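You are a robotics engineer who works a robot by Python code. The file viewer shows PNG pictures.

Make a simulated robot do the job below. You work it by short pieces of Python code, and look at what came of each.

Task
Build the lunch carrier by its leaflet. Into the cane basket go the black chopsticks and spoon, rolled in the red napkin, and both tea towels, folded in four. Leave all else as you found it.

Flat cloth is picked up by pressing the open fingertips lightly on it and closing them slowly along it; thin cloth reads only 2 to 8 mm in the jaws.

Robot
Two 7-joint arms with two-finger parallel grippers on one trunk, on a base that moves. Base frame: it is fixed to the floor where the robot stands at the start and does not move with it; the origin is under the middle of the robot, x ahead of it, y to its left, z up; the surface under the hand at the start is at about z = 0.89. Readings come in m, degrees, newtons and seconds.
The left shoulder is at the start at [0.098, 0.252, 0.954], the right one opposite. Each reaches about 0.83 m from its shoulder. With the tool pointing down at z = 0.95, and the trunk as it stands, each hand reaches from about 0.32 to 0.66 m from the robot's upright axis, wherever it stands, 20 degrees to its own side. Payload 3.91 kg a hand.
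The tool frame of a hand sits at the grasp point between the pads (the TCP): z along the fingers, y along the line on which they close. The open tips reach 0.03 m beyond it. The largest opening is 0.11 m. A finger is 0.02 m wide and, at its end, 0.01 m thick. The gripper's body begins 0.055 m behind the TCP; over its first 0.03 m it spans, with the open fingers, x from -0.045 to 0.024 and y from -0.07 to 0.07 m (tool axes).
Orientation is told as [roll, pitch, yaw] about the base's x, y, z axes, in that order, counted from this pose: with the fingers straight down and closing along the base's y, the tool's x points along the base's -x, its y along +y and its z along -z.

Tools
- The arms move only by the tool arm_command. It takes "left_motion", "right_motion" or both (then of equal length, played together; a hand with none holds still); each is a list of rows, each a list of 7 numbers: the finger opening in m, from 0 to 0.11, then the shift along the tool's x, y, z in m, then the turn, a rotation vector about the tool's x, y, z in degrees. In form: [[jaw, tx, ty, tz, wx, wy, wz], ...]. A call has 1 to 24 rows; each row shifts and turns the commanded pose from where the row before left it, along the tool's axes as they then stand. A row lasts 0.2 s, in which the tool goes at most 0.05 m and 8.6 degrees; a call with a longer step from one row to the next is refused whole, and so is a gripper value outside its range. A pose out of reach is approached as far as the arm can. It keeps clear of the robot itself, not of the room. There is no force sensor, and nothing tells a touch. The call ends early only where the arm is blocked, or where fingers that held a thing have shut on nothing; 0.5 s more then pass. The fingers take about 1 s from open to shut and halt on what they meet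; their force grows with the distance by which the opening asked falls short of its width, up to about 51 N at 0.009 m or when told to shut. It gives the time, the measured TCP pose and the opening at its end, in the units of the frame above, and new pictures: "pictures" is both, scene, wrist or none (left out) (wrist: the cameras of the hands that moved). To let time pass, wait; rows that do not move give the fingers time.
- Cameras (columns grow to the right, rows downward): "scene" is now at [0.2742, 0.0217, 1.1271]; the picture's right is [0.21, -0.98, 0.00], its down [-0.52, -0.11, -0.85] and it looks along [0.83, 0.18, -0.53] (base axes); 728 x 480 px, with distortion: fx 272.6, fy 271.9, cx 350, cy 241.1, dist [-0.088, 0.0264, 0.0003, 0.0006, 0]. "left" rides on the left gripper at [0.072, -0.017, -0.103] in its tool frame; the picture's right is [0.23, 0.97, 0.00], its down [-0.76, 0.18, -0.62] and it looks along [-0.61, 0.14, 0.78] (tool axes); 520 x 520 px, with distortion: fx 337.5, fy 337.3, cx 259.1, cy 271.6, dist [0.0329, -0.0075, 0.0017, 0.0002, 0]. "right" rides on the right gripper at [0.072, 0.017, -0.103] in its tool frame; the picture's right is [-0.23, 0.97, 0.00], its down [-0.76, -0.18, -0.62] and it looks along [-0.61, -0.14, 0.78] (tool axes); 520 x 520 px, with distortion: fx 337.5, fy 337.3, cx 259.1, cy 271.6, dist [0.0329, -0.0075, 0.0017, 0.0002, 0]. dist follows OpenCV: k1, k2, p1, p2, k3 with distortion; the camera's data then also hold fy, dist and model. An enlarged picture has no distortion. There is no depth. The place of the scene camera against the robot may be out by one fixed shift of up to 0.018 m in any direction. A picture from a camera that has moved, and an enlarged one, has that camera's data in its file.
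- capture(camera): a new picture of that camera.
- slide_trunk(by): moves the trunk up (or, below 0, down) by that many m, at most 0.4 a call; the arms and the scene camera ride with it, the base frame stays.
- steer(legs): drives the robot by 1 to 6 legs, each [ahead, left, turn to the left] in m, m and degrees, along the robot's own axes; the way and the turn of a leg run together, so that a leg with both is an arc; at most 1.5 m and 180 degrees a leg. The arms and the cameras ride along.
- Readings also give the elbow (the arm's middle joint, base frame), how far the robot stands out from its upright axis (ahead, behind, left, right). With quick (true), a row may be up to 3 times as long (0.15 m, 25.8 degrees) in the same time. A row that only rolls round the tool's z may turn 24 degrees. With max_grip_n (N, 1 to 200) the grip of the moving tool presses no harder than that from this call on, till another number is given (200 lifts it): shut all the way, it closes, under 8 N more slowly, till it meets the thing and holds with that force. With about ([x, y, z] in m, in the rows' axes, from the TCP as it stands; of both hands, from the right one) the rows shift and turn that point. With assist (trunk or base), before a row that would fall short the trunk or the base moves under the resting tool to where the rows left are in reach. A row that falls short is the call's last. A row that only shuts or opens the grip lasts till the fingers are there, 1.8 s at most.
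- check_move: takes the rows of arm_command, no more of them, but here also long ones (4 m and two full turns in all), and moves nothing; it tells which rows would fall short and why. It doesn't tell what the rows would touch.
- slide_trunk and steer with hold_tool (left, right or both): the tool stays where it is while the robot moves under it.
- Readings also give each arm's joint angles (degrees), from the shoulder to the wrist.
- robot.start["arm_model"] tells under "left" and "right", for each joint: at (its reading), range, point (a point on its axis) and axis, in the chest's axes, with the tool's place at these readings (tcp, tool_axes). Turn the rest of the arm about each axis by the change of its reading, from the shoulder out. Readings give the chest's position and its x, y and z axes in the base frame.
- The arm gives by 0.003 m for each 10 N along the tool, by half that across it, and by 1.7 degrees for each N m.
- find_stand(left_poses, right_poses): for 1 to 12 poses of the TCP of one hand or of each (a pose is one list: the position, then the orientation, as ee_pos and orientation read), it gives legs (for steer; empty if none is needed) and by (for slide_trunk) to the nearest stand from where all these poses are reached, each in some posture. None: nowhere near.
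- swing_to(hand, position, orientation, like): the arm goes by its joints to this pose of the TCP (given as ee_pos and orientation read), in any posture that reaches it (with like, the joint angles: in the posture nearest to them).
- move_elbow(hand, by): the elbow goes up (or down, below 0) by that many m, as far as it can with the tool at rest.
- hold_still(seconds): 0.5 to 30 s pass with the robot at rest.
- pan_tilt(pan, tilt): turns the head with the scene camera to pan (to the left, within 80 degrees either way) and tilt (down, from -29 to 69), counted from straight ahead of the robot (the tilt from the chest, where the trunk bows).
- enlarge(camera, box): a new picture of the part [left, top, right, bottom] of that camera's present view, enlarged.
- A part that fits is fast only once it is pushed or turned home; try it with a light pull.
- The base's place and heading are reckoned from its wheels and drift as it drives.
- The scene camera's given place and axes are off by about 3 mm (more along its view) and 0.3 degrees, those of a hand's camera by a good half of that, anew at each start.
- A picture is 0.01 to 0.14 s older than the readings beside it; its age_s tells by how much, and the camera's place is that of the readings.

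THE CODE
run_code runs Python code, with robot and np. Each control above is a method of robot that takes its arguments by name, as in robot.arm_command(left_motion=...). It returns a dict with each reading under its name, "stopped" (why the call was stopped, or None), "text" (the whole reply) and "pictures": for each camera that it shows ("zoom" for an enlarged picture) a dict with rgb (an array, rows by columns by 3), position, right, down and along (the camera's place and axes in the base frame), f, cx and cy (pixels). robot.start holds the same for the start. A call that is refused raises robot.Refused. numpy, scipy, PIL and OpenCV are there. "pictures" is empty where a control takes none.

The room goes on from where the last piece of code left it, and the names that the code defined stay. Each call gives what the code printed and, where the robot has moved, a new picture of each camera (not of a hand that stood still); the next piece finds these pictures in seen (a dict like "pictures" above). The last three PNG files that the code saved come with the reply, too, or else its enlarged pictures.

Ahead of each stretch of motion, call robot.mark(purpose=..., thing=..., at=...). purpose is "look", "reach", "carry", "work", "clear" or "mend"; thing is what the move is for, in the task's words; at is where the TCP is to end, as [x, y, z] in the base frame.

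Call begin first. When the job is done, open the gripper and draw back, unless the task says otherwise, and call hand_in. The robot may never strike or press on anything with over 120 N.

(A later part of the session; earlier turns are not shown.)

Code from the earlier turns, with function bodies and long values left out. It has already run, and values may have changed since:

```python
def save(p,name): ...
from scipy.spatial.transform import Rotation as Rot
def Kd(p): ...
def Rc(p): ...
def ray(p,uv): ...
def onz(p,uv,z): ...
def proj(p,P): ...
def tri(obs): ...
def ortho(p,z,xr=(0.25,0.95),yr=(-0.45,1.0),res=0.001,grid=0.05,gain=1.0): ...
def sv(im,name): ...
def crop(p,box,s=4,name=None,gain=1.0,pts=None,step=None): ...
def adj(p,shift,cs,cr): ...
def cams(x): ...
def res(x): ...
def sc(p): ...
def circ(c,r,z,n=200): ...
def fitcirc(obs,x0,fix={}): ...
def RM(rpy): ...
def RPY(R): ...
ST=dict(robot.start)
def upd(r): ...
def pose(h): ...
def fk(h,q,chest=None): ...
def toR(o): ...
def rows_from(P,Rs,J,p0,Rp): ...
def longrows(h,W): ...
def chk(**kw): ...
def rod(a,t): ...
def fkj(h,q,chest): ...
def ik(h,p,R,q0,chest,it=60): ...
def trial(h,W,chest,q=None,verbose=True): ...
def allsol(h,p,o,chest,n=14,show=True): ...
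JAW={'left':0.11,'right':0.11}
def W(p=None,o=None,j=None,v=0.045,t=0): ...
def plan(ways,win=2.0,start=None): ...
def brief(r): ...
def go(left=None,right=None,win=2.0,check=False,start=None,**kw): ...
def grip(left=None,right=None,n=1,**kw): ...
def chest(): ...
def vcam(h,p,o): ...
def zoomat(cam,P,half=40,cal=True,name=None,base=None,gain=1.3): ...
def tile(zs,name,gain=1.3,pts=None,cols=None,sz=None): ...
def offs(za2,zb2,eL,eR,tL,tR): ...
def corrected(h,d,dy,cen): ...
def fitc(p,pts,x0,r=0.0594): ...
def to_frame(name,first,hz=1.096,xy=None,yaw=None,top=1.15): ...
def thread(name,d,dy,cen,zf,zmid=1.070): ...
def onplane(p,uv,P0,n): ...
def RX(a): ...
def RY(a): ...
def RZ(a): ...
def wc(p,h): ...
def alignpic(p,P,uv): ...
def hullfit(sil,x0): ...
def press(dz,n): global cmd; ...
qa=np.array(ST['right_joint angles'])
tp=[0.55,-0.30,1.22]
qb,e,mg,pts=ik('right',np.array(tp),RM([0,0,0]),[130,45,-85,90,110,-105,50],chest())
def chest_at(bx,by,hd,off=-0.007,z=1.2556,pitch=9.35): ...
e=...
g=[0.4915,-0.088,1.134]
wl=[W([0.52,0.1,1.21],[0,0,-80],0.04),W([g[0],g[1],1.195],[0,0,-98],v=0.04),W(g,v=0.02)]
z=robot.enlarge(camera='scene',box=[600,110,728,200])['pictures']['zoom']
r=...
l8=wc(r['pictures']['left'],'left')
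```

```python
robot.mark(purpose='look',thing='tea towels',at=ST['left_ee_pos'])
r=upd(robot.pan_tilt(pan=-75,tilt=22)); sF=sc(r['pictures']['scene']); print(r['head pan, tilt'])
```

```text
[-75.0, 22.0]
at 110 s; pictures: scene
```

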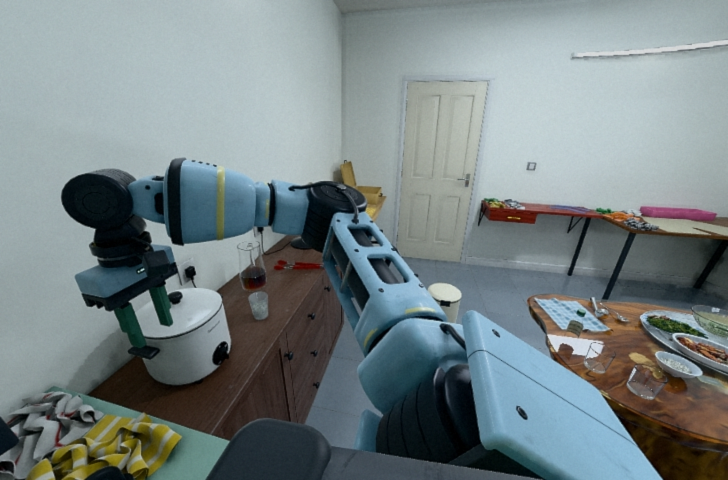

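```python
r=upd(robot.pan_tilt(pan=20,tilt=52))
g=[0.491,-0.0865,1.134]
robot.mark(purpose='reach',thing='lunch carrier',at=g)
r=go(left=[W(g,[0,0,-98],0.034,v=0.018)],win=1)
r=grip(left=0,pictures='wrist')
if 0.008<r['left_finger_gap']<0.014:
    robot.mark(purpose='carry',thing='lunch carrier',at=[0.60,0.80,1.135])
    wl=[W([g[0],g[1]+0.005,1.165],v=0.015),W([0.50,0.1,1.175],v=0.035),W([0.505,0.62,1.175],[0,0,-90],v=0.035)]
    go(left=wl,check=True)
    r=go(left=wl,win=3)
```

```text
t 113.3 stopped None
 left [0.4906, -0.0855, 1.134] [-0.2, 0.2, -97.9] gap 0.0334 q [107, -8, -87, 77, 98, -94, -12]
 right [0.5501, -0.3002, 1.2201] [0.2, -0.1, 0.1] gap 0.0404 q [128, 56, -102, 97, 107, -100, 40] left joints allow a turn about the tool's z of: [160.0, -190.0]
t 114.1 stopped None
 left [0.4904, -0.0856, 1.134] [-0.2, 0.2, -98.0] gap 0.0114 q [107, -8, -87, 77, 98, -94, -12]
 right [0.5501, -0.3003, 1.22] [0.2, -0.1, 0.1] gap 0.0404 q [128, 56, -102, 97, 107, -100, 40] left joints allow a turn about the tool's z of: [160.0, -190.0]
25 rows; every row is in reach
t 120.9 stopped None
 left [0.5055, 0.6196, 1.1749] [-0.1, 0.1, -89.9] gap 0.0114 q [105, 78, -78, 83, 89, -108, -85]
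 right [0.5507, -0.2997, 1.2201] [0.2, 0.0, 0.1] gap 0.0404 q [128, 56, -102, 96, 107, -100, 40] left joints allow a turn about the tool's z of: [80.0, -250.0]
at 121 s; pictures: scene, left
```

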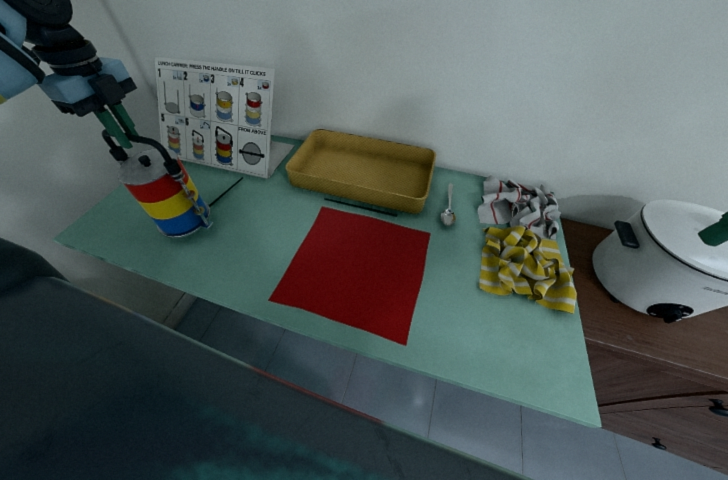

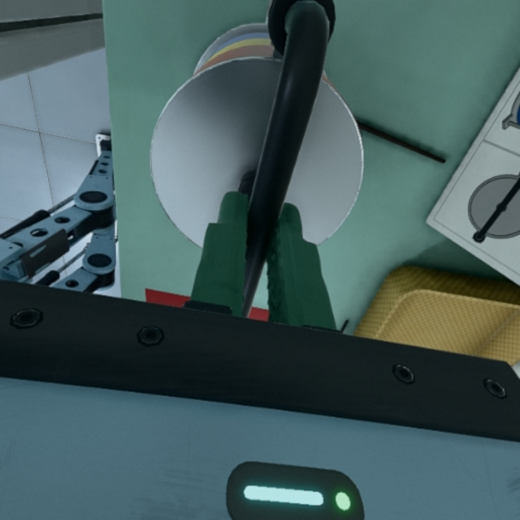

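```python
l9=wc(seen['left'],'left')
for uv in [(97,197),(101,263),(103,140),(0,265)]:
    print(uv,[onplane(l9,uv,np.array([0,yy,0]),np.array([0,1.,0])).round(2) for yy in (0.25,0.2,-0.12)])
for P in ([0.815,0,0.92,0,0,0],[0.87,0,0.92,0,0,0],[0.93,0,0.92,0,0,0],[0.98,-0.1,0.92,0,0,0]):
    print(P,robot.find_stand(right_poses=[P])['text'].replace('\n',' '))
```

```text
(97, 197) [array([0.2 , 0.25, 0.54]), array([0.16, 0.2 , 0.45]), array([-0.05, -0.12, -0.09])]
(101, 263) [array([0.29, 0.25, 0.77]), array([0.26, 0.2 , 0.71]), array([ 0.12, -0.12,  0.34])]
(103, 140) [array([0.09, 0.25, 0.19]), array([0.05, 0.2 , 0.07]), array([-0.24, -0.12, -0.72])]
(0, 265) [array([0.14, 0.25, 0.82]), array([0.1 , 0.2 , 0.77]), array([-0.15, -0.12,  0.43])]
[0.815, 0, 0.92, 0, 0, 0] legs: [[0.15, 0.075, 0.0]] by: -0.1
[0.87, 0, 0.92, 0, 0, 0] legs: [[0.15, 0.075, 0.0], [0.0, 0.0, 15.0]] by: -0.1
[0.93, 0, 0.92, 0, 0, 0] legs: [[0.075, 0.0, 0.0], [0.0, 0.0, 60.0]] by: -0.1
[0.98, -0.1, 0.92, 0, 0, 0] legs: [[0.15, 0.0, 0.0], [0.0, 0.0, 60.0]] by: 0.0
at 121 s; pictures: scene
```

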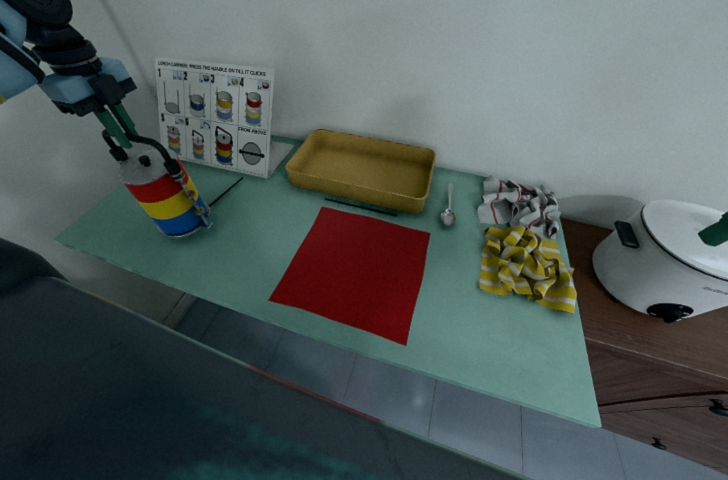

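```python
robot.mark(purpose='carry',thing='lunch carrier',at=[0.61,0.825,1.135])
r=upd(robot.steer(legs=[[0.095,0.13,0]])); brief(r); print(r['robot x, y, heading'],r['stands out'])
CP=[0.61,0.825,1.135]
wl=[W([CP[0],CP[1],1.165],[0,0,-90],v=0.025),W([CP[0],CP[1],1.142],v=0.012)]
go(left=wl,check=True)
r=go(left=wl,pictures='both')
```

```text
t 123.1 stopped None
 left [0.5983, 0.7515, 1.1742] [-0.1, 0.1, -89.9] gap 0.0114 q [105, 78, -78, 83, 89, -108, -85]
 right [0.6427, -0.1678, 1.2198] [0.0, 0.1, 0.1] gap 0.0404 q [128, 56, -102, 96, 107, -100, 40]
[0.1958, 0.1733, -0.0] [0.5, 0.28, 0.68, 0.58]
7 rows; every row is in reach
t 125.0 stopped None
 left [0.6091, 0.8253, 1.1422] [-0.1, 0.1, -89.9] gap 0.0114 q [102, 75, -78, 65, 84, -103, -101]
 right [0.6423, -0.1681, 1.2201] [0.0, 0.1, 0.1] gap 0.0404 q [128, 56, -102, 96, 107, -100, 40] left joints allow a turn about the tool's z of: [70.0, -270.0]
at 125 s; pictures: scene, right, left
```

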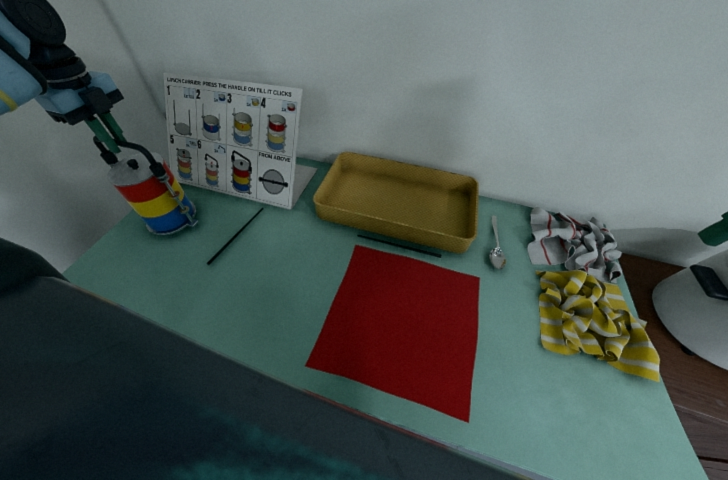

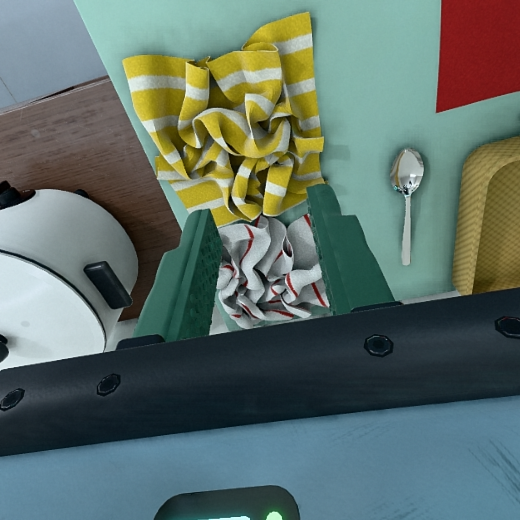

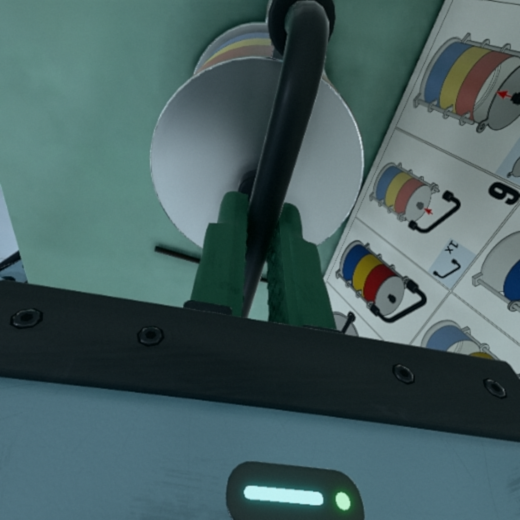

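```python
r=go(left=[W([CP[0],CP[1],1.129],[0,0,-90],v=0.005)],win=1)
robot.mark(purpose='clear',thing='lunch carrier',at=[0.60,0.80,1.19])
r=grip(left=0.04,pictures='scene'); s6=sc(r['pictures']['scene'])
sv(ortho(s6,0.893,xr=(0.33,1.02),yr=(-0.38,0.98),gain=1.5),'o1.png')
zc=zoomat('scene',[0.735,0.22,0.89],50); zs=zoomat('scene',[0.84,0,0.9],40); tile([zc,zs],'c1.png',1.8)
```

```text
t 126.1 stopped None
 left [0.6118, 0.8239, 1.1348] [0.0, 0.1, -90.0] gap 0.0114 q [100, 75, -78, 65, 84, -102, -101]
 right [0.6422, -0.1685, 1.2192] [0.1, 0.1, 0.1] gap 0.0404 q [128, 56, -103, 96, 107, -100, 40] left joints allow a turn about the tool's z of: [70.0, -270.0]
t 127.4 stopped None
 left [0.6106, 0.8246, 1.1294] [0.0, 0.1, -90.0] gap 0.0404 q [100, 76, -78, 65, 85, -101, -101]
 right [0.6419, -0.1686, 1.22] [0.1, 0.1, 0.1] gap 0.0404 q [128, 56, -102, 96, 107, -100, 40] left joints allow a turn about the tool's z of: [70.0, -270.0]
at 127 s; pictures: scene, left, o1.png, c1.png
```

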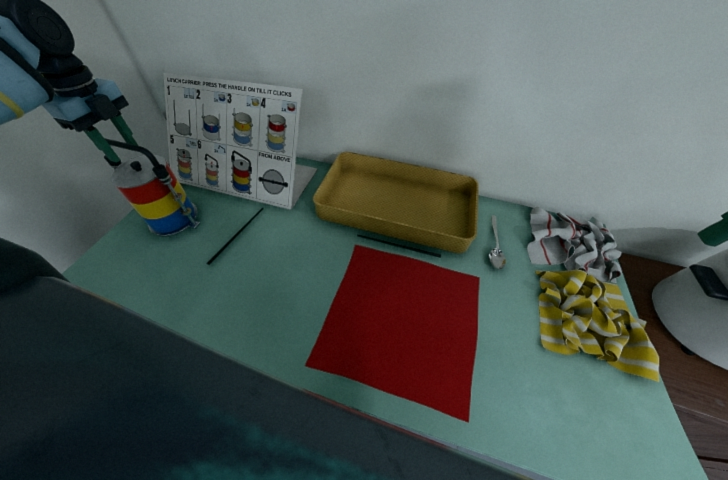

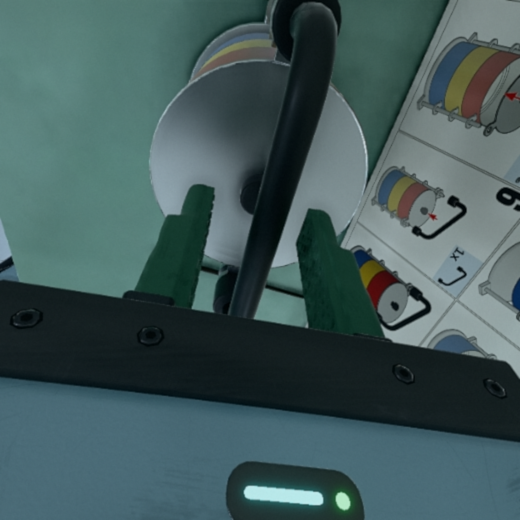

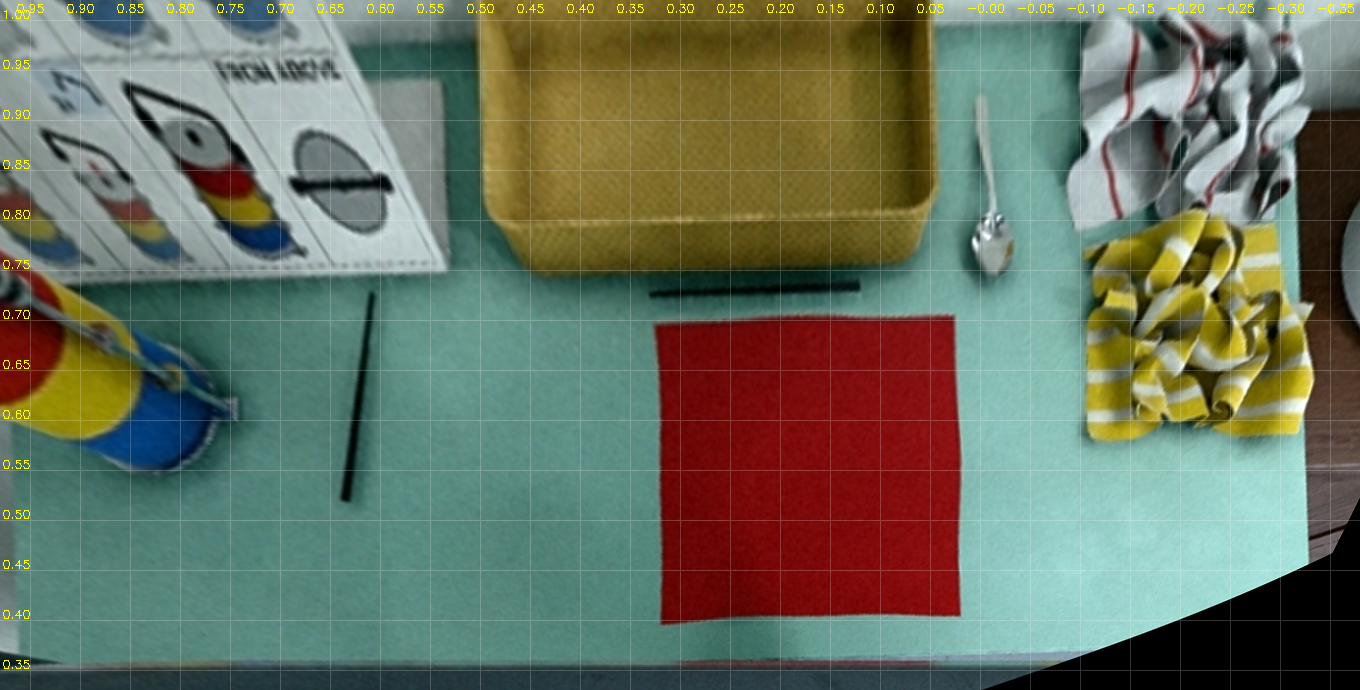

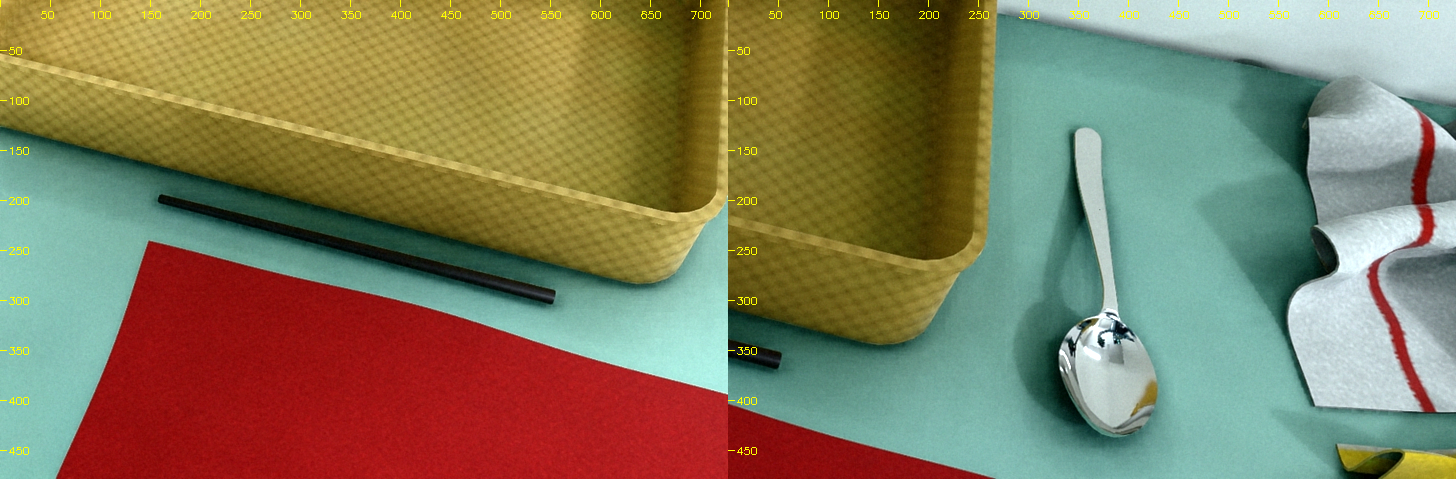

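```python
c1=[0.618,0.622]; sp=[0.83,-0.009]
wl=[W([0.61,0.82,1.19],None,0.036,v=0.035),W([0.615,0.64,1.17],[0,0,-45],0.03),W([c1[0],c1[1],1.02],[0,0,-7.4],0.03),W([c1[0],c1[1],0.975],v=0.025)]
wr=[W([0.66,-0.15,1.2]),W([0.74,-0.07,1.12],[0,0,3],0.035),W([sp[0],sp[1],1.01],[0,0,4.8],0.03),W([sp[0],sp[1],0.975],v=0.025)]
go(left=wl,right=wr,check=True)
robot.mark(purpose='reach',thing='black chopsticks and spoon',at=[c1[0],c1[1],0.92])
r=go(left=wl,right=wr,pictures='wrist'); la=wc(r['pictures']['left'],'left'); ra=wc(r['pictures']['right'],'right')
sv(np.hstack([crop(la,(130,0,400,340),3,gain=1.4),crop(ra,(130,0,400,340),3,gain=1.2)]),'c1.png')
```

```text
16 rows; every row is in reach
t 131.0 stopped None
 left [0.6184, 0.6223, 0.9753] [-0.1, 0.1, -7.5] gap 0.0313 q [85, 72, -87, 98, 84, -80, 19]
 right [0.8304, -0.009, 0.9746] [0.1, 0.2, 4.6] gap 0.0313 q [94, 7, -102, 29, 99, -79, 17] left joints allow a turn about the tool's z of: [190.0, -150.0] right joints allow a turn about the tool's z of: [150.0, -190.0]
at 131 s; pictures: scene, right, left, c1.png
```

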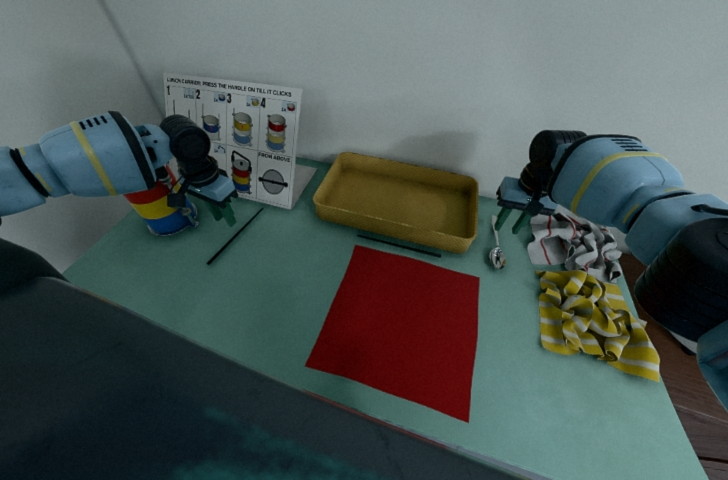

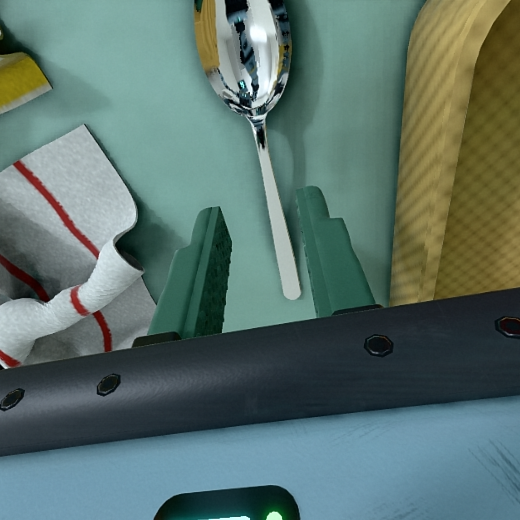

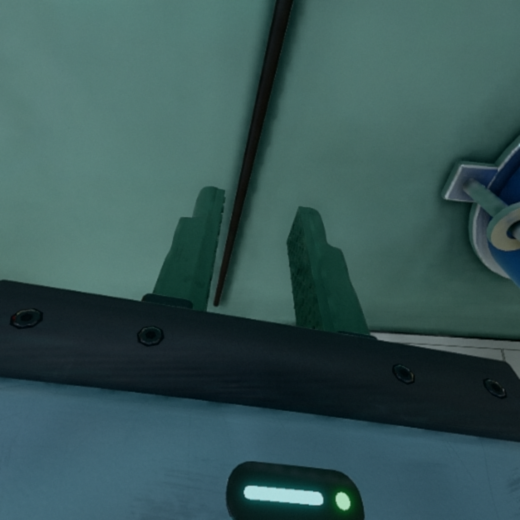

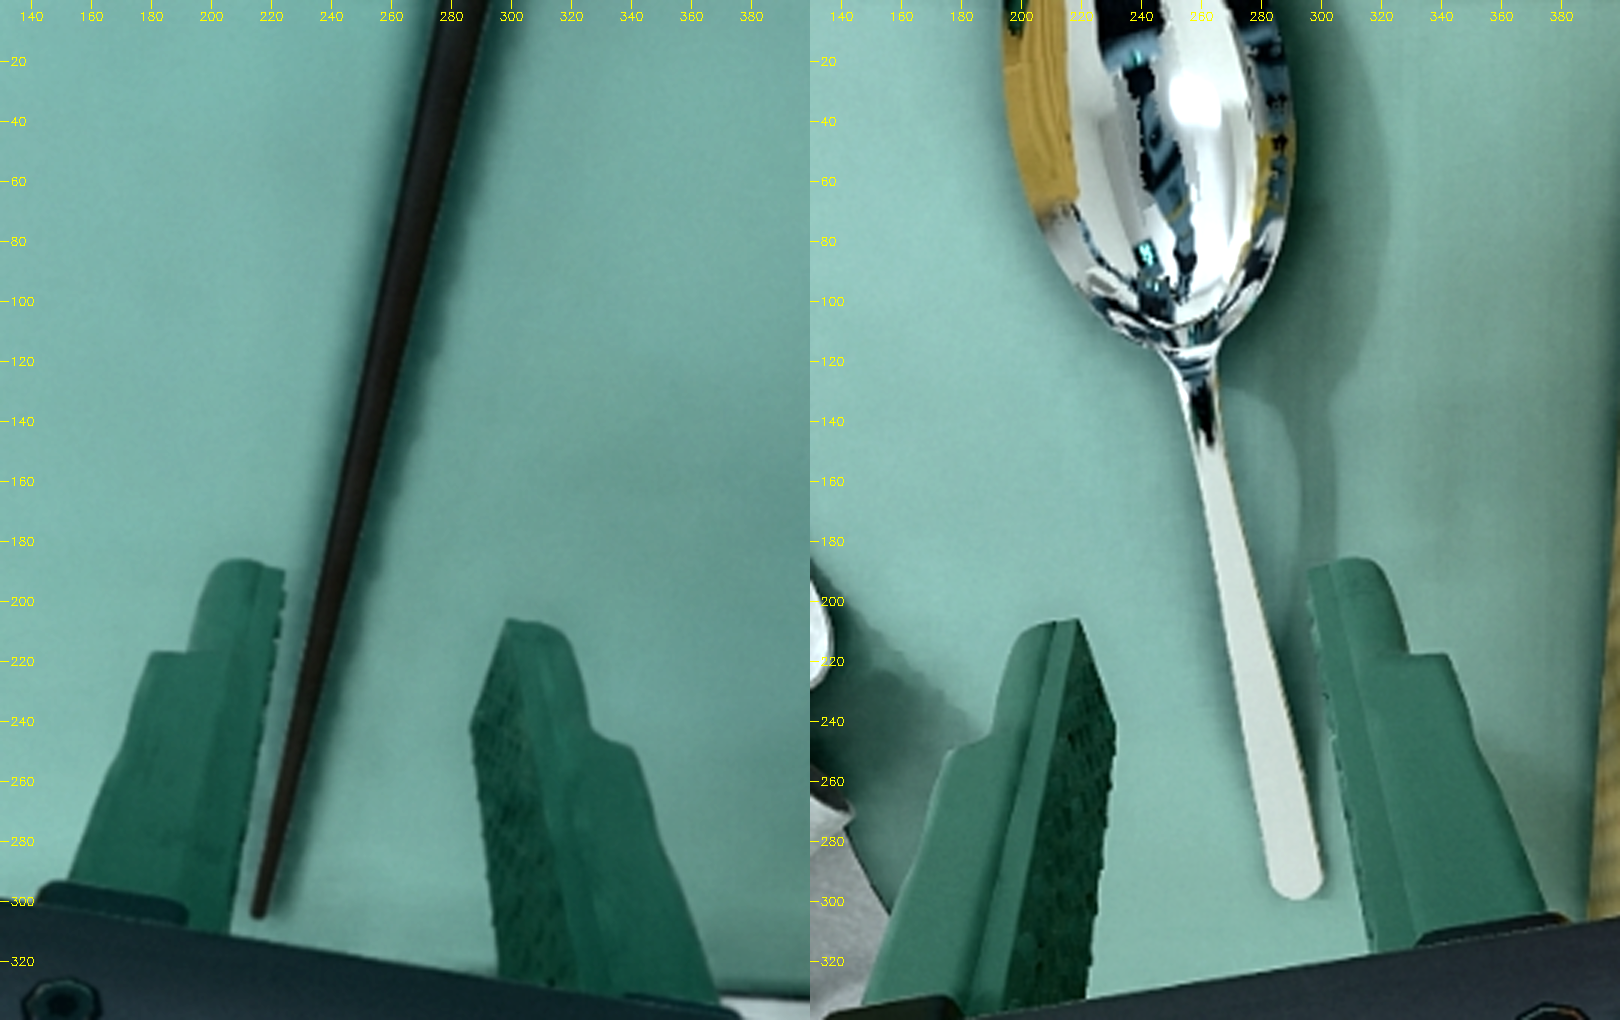

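```python
a,b,c=onz(la,(283,0),0.893),onz(la,(249,150),0.893),onz(la,(215.5,305),0.892); print(a,b,c,np.degrees(np.arctan2(*(c-a)[[1,0]])))
print('neck',tri([(ra,(256,118)),(zs,(1109-728,313))]),'end',tri([(ra,(291.5,298.5)),(zs,(1087-728,129))]))
for zz in (0.895,0.9,0.905): print(zz,onz(ra,(241,30),zz),onz(ra,(256,118),zz),onz(ra,(265,160),zz),onz(ra,(291.5,298.5),zz))
zz_=zoomat('scene',[0.84,0,0.9],30); zl_=zoomat('left',[0.84,0,0.9],30) if False else None
```

```text
[0.5421 0.6264 0.893 ] [0.6063 0.6169 0.893 ] [0.727  0.6006 0.892 ] -7.956171142339313
neck (array([ 0.8001, -0.0092,  0.9028]), [0.0005, 0.0005]) end (array([ 0.9354, -0.0037,  0.8854]), [0.0028, 0.0028])
0.895 [ 0.7657 -0.0101  0.895 ] [ 0.8022 -0.0091  0.895 ] [ 0.8242 -0.0076  0.895 ] [ 0.9299 -0.0025  0.895 ]
0.9 [ 0.7655 -0.0098  0.9   ] [ 0.801  -0.0089  0.9   ] [ 0.8224 -0.0074  0.9   ] [ 0.9252 -0.0024  0.9   ]
0.905 [ 0.7653 -0.0096  0.905 ] [ 0.7998 -0.0087  0.905 ] [ 0.8206 -0.0072  0.905 ] [ 0.9205 -0.0024  0.905 ]
at 131 s; pictures: 225_zoom.png
```

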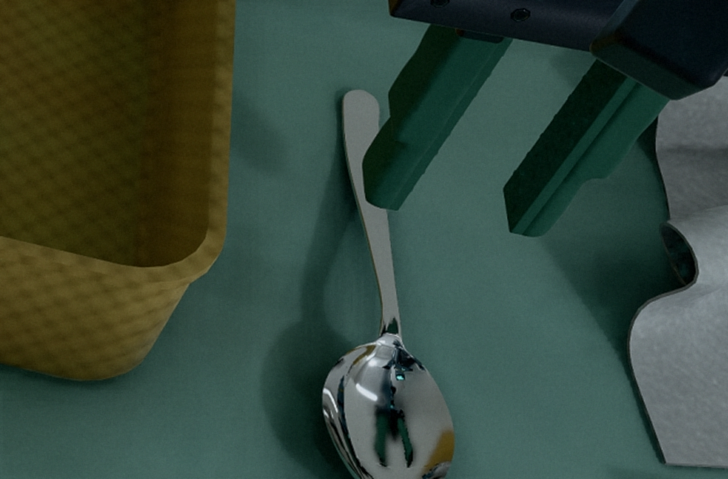

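```python
gl=[0.617,0.6154,0.919]; gr=[0.824,-0.0073,0.9245]
robot.mark(purpose='reach',thing='black chopsticks and spoon',at=gl)
r=go(left=[W([gl[0],gl[1],0.935],[0,0,-8],0.026,v=0.02),W(gl,v=0.008)],right=[W([gr[0],gr[1],0.94],[0,0,2.7],0.026,v=0.02),W(gr,v=0.008)],win=1)
r=grip(left=0,right=0,max_grip_n=30,pictures='wrist')
```

```text
t 132.7 stopped None
 left [0.6168, 0.6148, 0.919] [0.1, -0.4, -8.1] gap 0.0274 q [79, 70, -89, 96, 81, -73, 20]
 right [0.8241, -0.0081, 0.9245] [-0.2, -0.2, 2.8] gap 0.0274 q [89, 6, -102, 27, 97, -75, 18] left joints allow a turn about the tool's z of: [190.0, -150.0] right joints allow a turn about the tool's z of: [150.0, -190.0]
t 134.2 stopped None
 left [0.6168, 0.6149, 0.919] [0.1, -0.4, -8.1] gap 0.0061 q [79, 70, -89, 96, 81, -73, 20]
 right [0.8241, -0.0079, 0.9245] [-0.2, -0.3, 2.8] gap 0.0056 q [89, 6, -102, 27, 97, -75, 18] left joints allow a turn about the tool's z of: [190.0, -150.0] right joints allow a turn about the tool's z of: [150.0, -190.0]
at 134 s; pictures: scene, right, left
```

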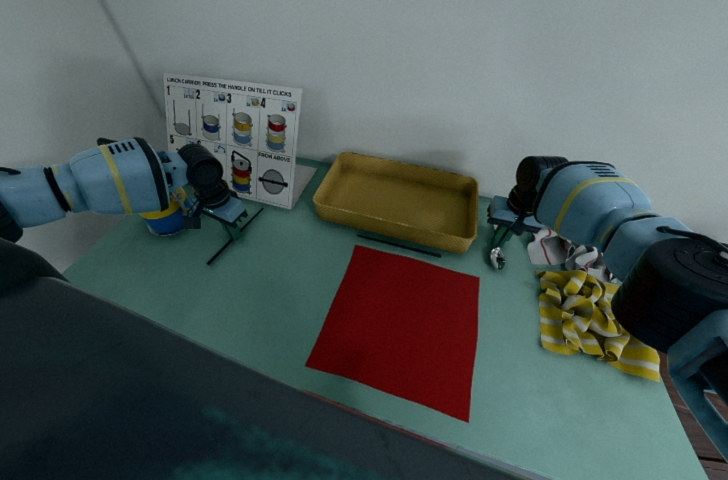

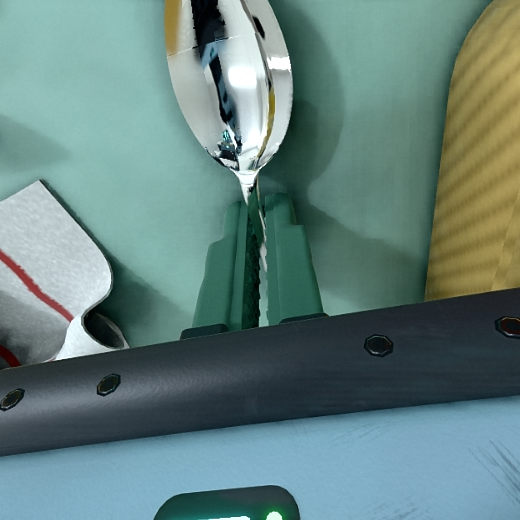

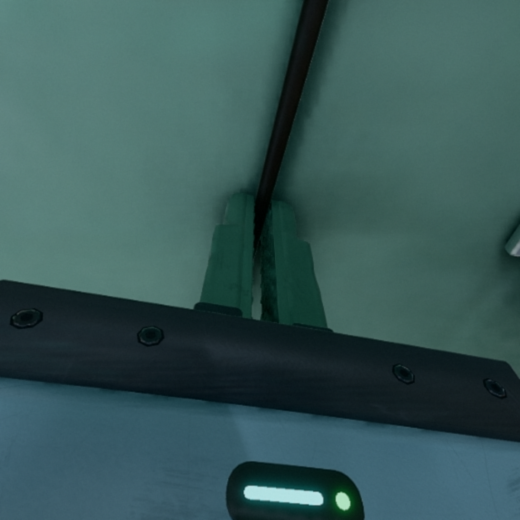

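```python
pl=[0.466,0.177,0.9225]
wl=[W([gl[0],gl[1]-0.005,0.97],v=0.03),W([0.52,0.35,1.0],[0,0,-60]),W([pl[0],pl[1],0.96],[0,0,-88.7]),W(pl,v=0.015)]
wr=[W([gr[0]-0.005,gr[1],0.99],v=0.03),W([0.68,-0.08,1.05],[0,0,40]),W([0.60,-0.12,1.05],[0,0,70]),W()]
go(left=wl,right=wr,check=True)
robot.mark(purpose='carry',thing='black chopstick',at=pl)
r=go(left=wl,right=wr,pictures='wrist')
```

```text
18 rows; every row is in reach
t 135.8 stopped stopped in row 5 (right hand): the held thing left the tool; the commanded pose is now the measured one
 left [0.5982, 0.5592, 0.9761] [-0.1, -0.1, -18.2] gap 0.0061 q [85, 70, -89, 109, 82, -80, 21]
 right [0.792, -0.0214, 1.0018] [-0.3, -0.4, 10.2] gap 0.0 q [100, 21, -105, 57, 98, -78, 25] left joints allow a turn about the tool's z of: [190.0, -150.0] right joints allow a turn about the tool's z of: [150.0, -190.0] stopped in row 5 (right hand): the held thing left the tool; the commanded pose is now the measured one
at 136 s; pictures: scene, right, left
```

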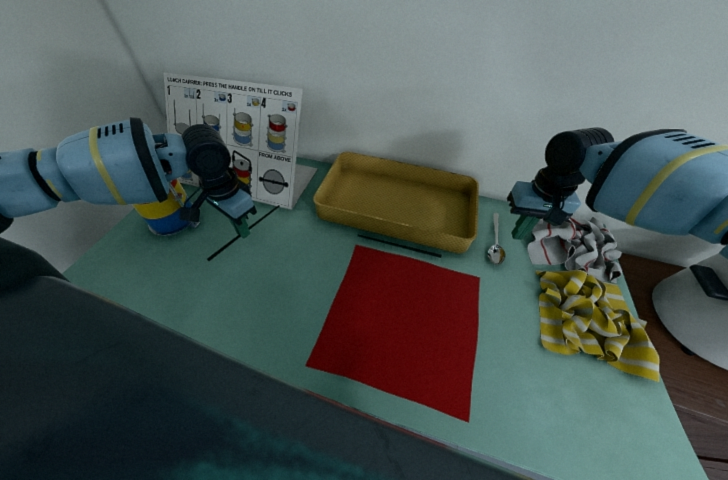

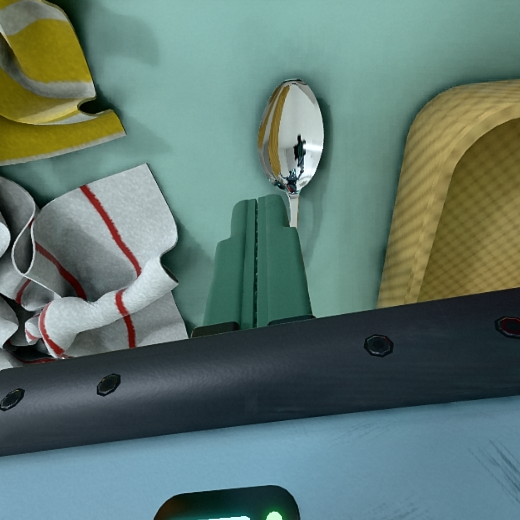

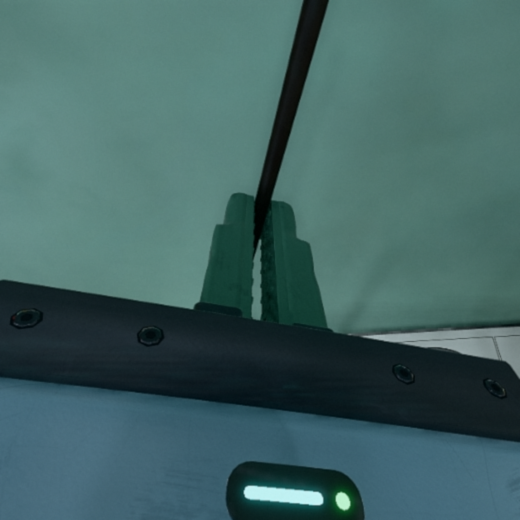

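```python
ra=wc(seen['right'],'right'); print(onz(ra,(293,79),0.899),onz(ra,(293,195),0.903),onz(ra,(294,225),0.904))
JAW['right']=0.0
sp=[0.82,-0.007]
wl=[W([0.52,0.35,1.0],[0,0,-60]),W([pl[0],pl[1],0.96],[0,0,-88.7]),W(pl,v=0.015)]
wr=[W([0.81,-0.012,0.99],[0,0,6],0.028),W([sp[0],sp[1],0.965],[0,0,3],0.028),W([sp[0],sp[1],0.955])]
robot.mark(purpose='mend',thing='spoon (while the black chopstick is laid down)',at=[sp[0],sp[1],0.955])
r=go(left=wl,right=wr,pictures='wrist'); ra=wc(r['pictures']['right'],'right')
crop(ra,(130,0,400,340),3,'c1.png',gain=1.2)
```

```text
[ 0.7527 -0.0048  0.899 ] [ 0.8181 -0.0043  0.903 ] [ 0.8402 -0.0034  0.904 ]
t 138.9 stopped None
 left [0.4661, 0.1761, 0.923] [0.0, -0.1, -88.8] gap 0.0061 q [80, 15, -99, 117, 68, -86, 16]
 right [0.8194, -0.0082, 0.9557] [0.2, 0.0, 2.8] gap 0.029 q [93, 10, -104, 36, 99, -76, 22] left joints allow a turn about the tool's z of: [190.0, -170.0] right joints allow a turn about the tool's z of: [150.0, -190.0]
at 139 s; pictures: scene, right, left, c1.png
```

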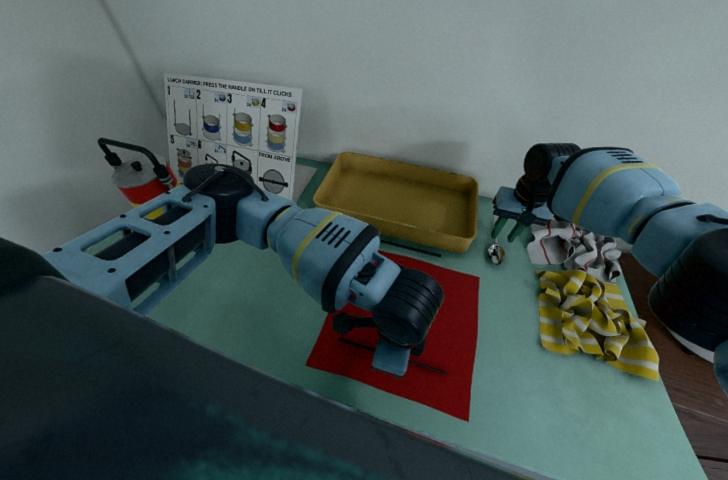

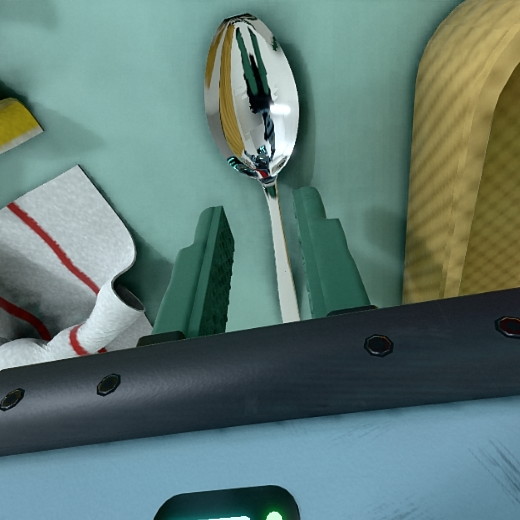

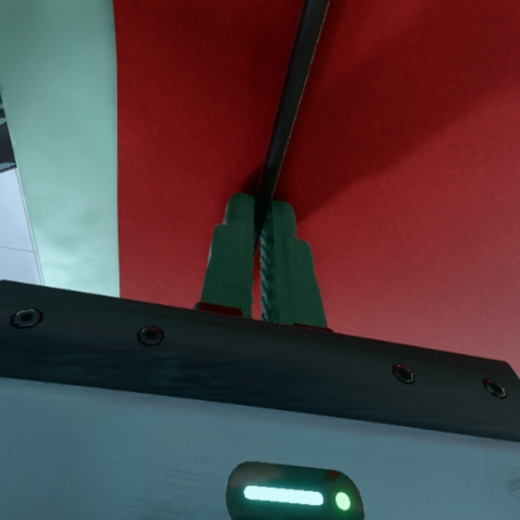

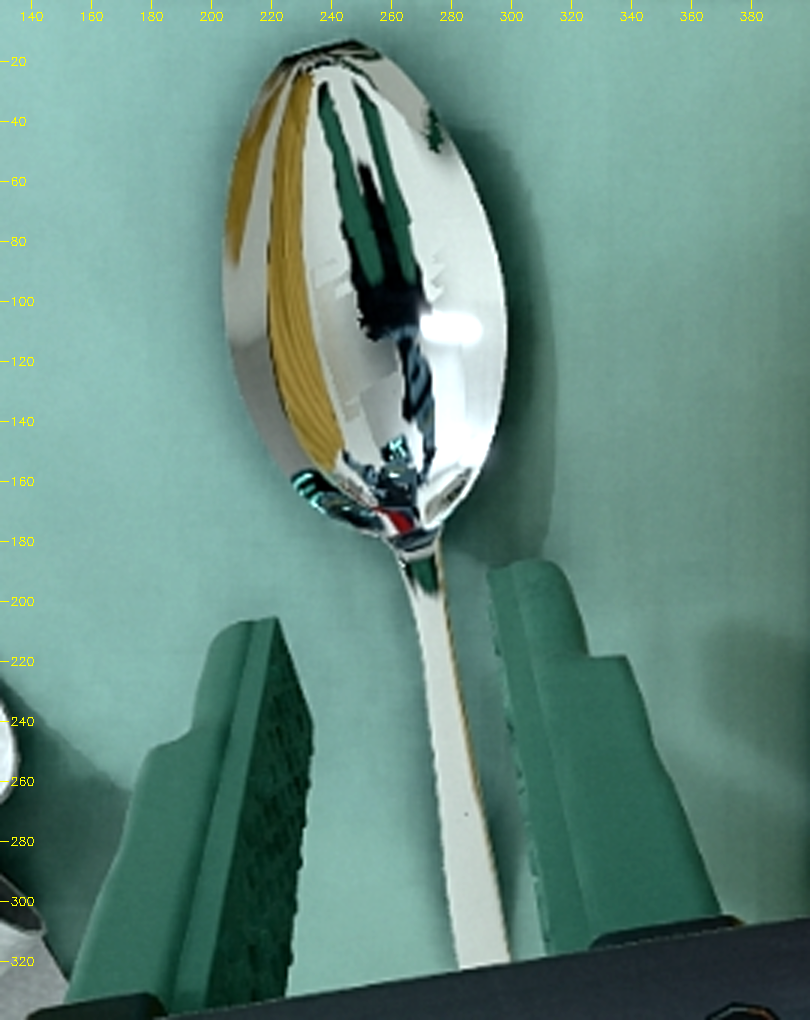

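```python
rb=wc(seen['right'],'right')
print(onz(ra,(236,14),0.899),onz(ra,(267,180),0.903),onz(ra,(276,230),0.904),onz(ra,(291,320),0.899))
zs=zoomat('scene',[0.84,0,0.9],30); tile([zs],'c1.png',1.8,pts=[onz(ra,(267,180),z) for z in (0.89,0.9,0.91)]+[onz(ra,(236,14),z) for z in (0.89,0.9,0.91)])
chk(right=[([0.833,-0.003,0.9185],[0,0,1])])
```

```text
[ 0.7492 -0.0069  0.899 ] [ 0.8139 -0.0059  0.903 ] [ 0.8422 -0.0058  0.904 ] [ 0.9184 -0.0066  0.899 ]
right hand would fall short: row 1 (row 1: the arm is stretched; short by 0.01 m and 0.0 degrees; the last pose is in reach with the trunk moved by -0.1 m; with assist the robot looks for a place from which the rows are in reach)
at 139 s; pictures: scene, c1.png
```

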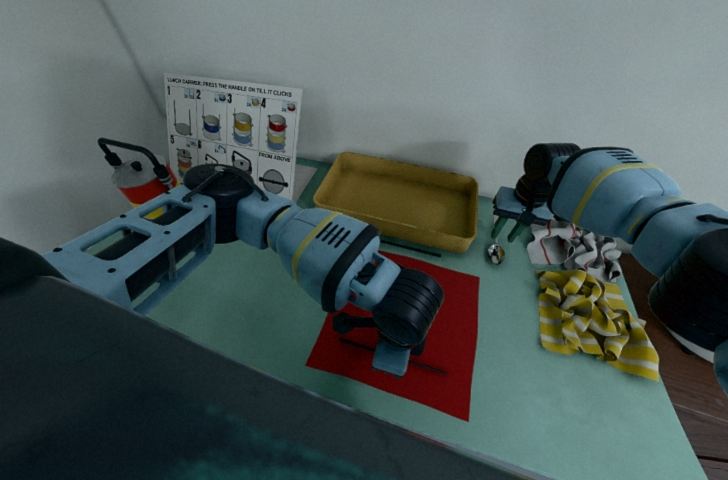

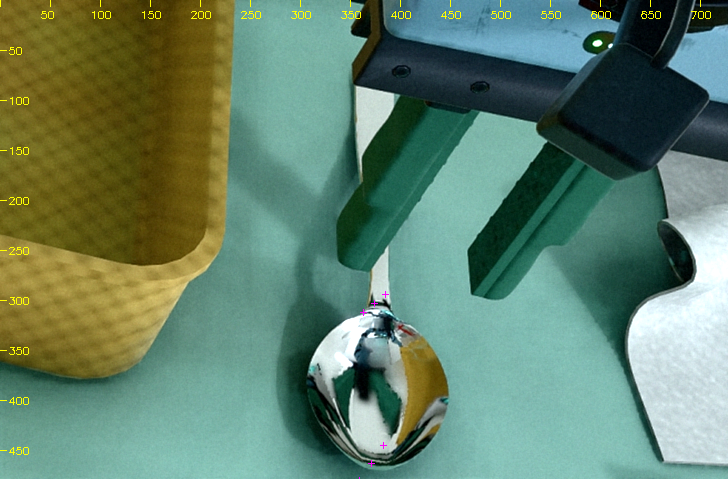

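```python
def tcp_for(tip,o): return np.array(tip,float)-0.03*toR(o)[:,2]
oS=[0,-8,0]; gr=tcp_for([0.833,-0.0058,0.8895],oS)
go(right=[W(gr+[0,0,0.015],oS,v=0.015),W(gr,v=0.008)],check=True)
robot.mark(purpose='mend',thing='spoon',at=list(gr))
r=go(right=[W(gr+[0,0,0.015],oS,0.024,v=0.015),W(gr,v=0.008)],left=[W(j=0.006),W(j=0.016)],win=1)
r=grip(right=0,max_grip_n=200,pictures='wrist'); rb=r['pictures']['right']; crop(rb,(130,0,400,340),3,'c1.png',gain=1.2); print(gr)
```

```text
6 rows; every row is in reach
t 140.9 stopped None
 left [0.466, 0.1764, 0.9232] [0.0, -0.2, -88.8] gap 0.0161 q [80, 15, -99, 117, 68, -86, 16]
 right [0.8289, -0.0052, 0.9254] [0.1, -8.0, 0.2] gap 0.0249 q [90, 12, -105, 42, 93, -66, 31] left joints allow a turn about the tool's z of: [190.0, -170.0] right joints allow a turn about the tool's z of: [140.0, -200.0]
t 141.7 stopped None
 left [0.4662, 0.1769, 0.9233] [0.0, -0.2, -88.8] gap 0.0161 q [80, 15, -99, 117, 68, -86, 16]
 right [0.829, -0.001, 0.9254] [0.3, -8.4, 0.2] gap 0.0051 q [90, 12, -105, 42, 93, -66, 31] right joints allow a turn about the tool's z of: [140.0, -200.0]
[ 0.8288 -0.0058  0.9192]
at 142 s; pictures: scene, right, left, c1.png
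```

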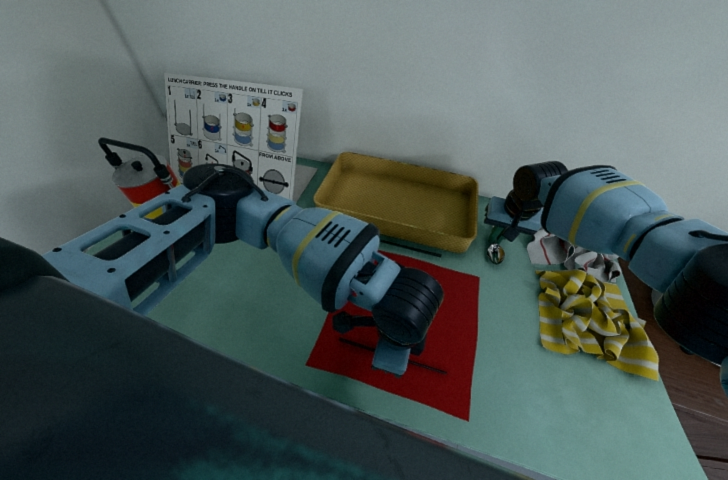

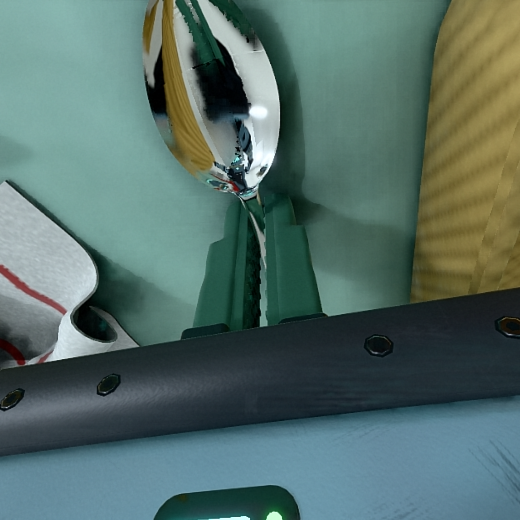

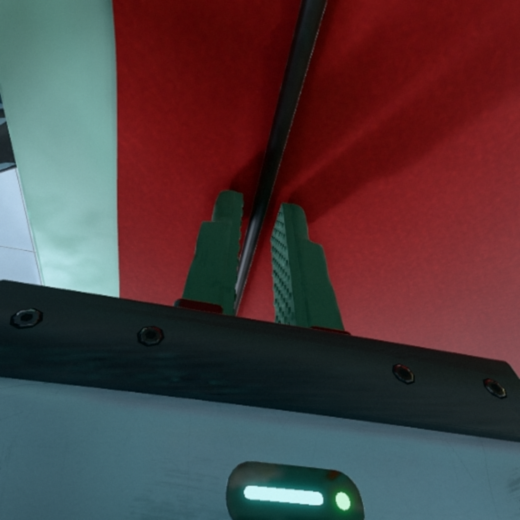

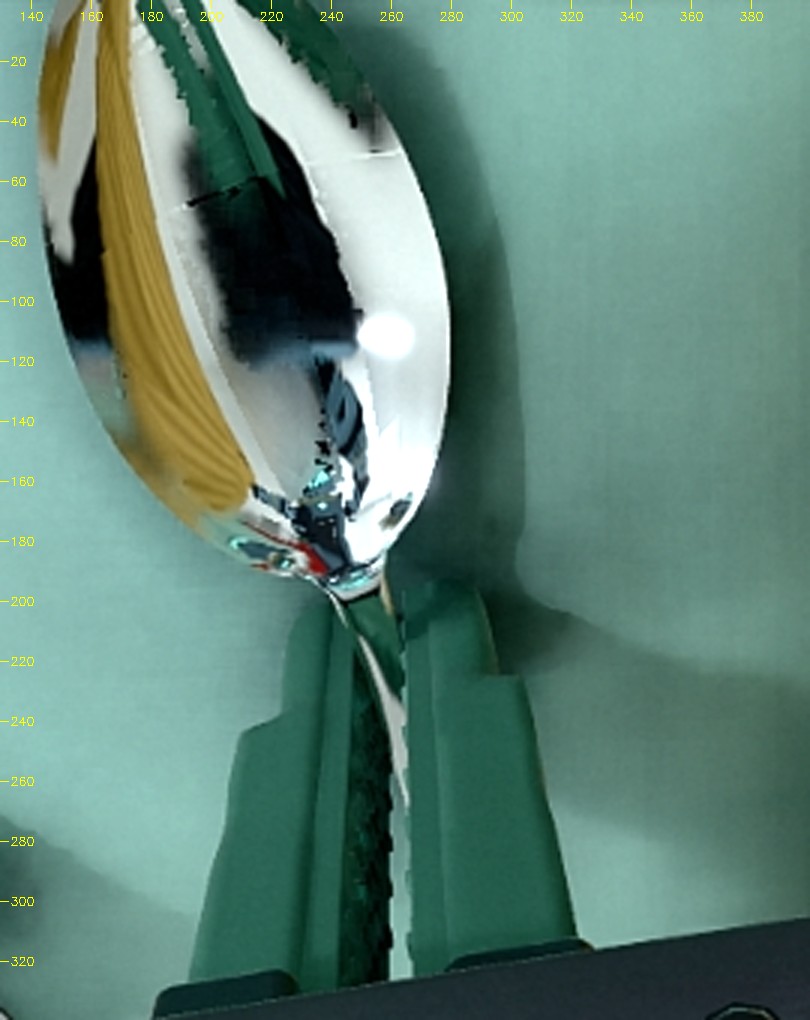

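```python
robot.mark(purpose='carry',thing='spoon',at=[0.829,-0.004,0.95])
r=go(right=[W(gr+[0,0.002,0.010],v=0.005),W(gr+[0,0.002,0.03],v=0.008)],start={'right':(gr,RM(oS))},pictures='wrist',win=1)
rb=r['pictures']['right']; crop(rb,(100,0,400,340),3,'c1.png',gain=1.2)
zs=zoomat('scene',[0.84,0,0.91],35); tile([zs],'c2.png',1.8)
```

```text
t 143.5 stopped None
 left [0.4677, 0.1764, 0.9232] [0.1, -0.2, -88.8] gap 0.0161 q [80, 15, -99, 117, 68, -86, 16]
 right [0.8289, -0.0029, 0.9494] [-0.4, -8.3, 0.3] gap 0.0051 q [94, 14, -107, 46, 94, -67, 33] right joints allow a turn about the tool's z of: [140.0, -200.0]
at 144 s; pictures: scene, right, c1.png, c2.png
```

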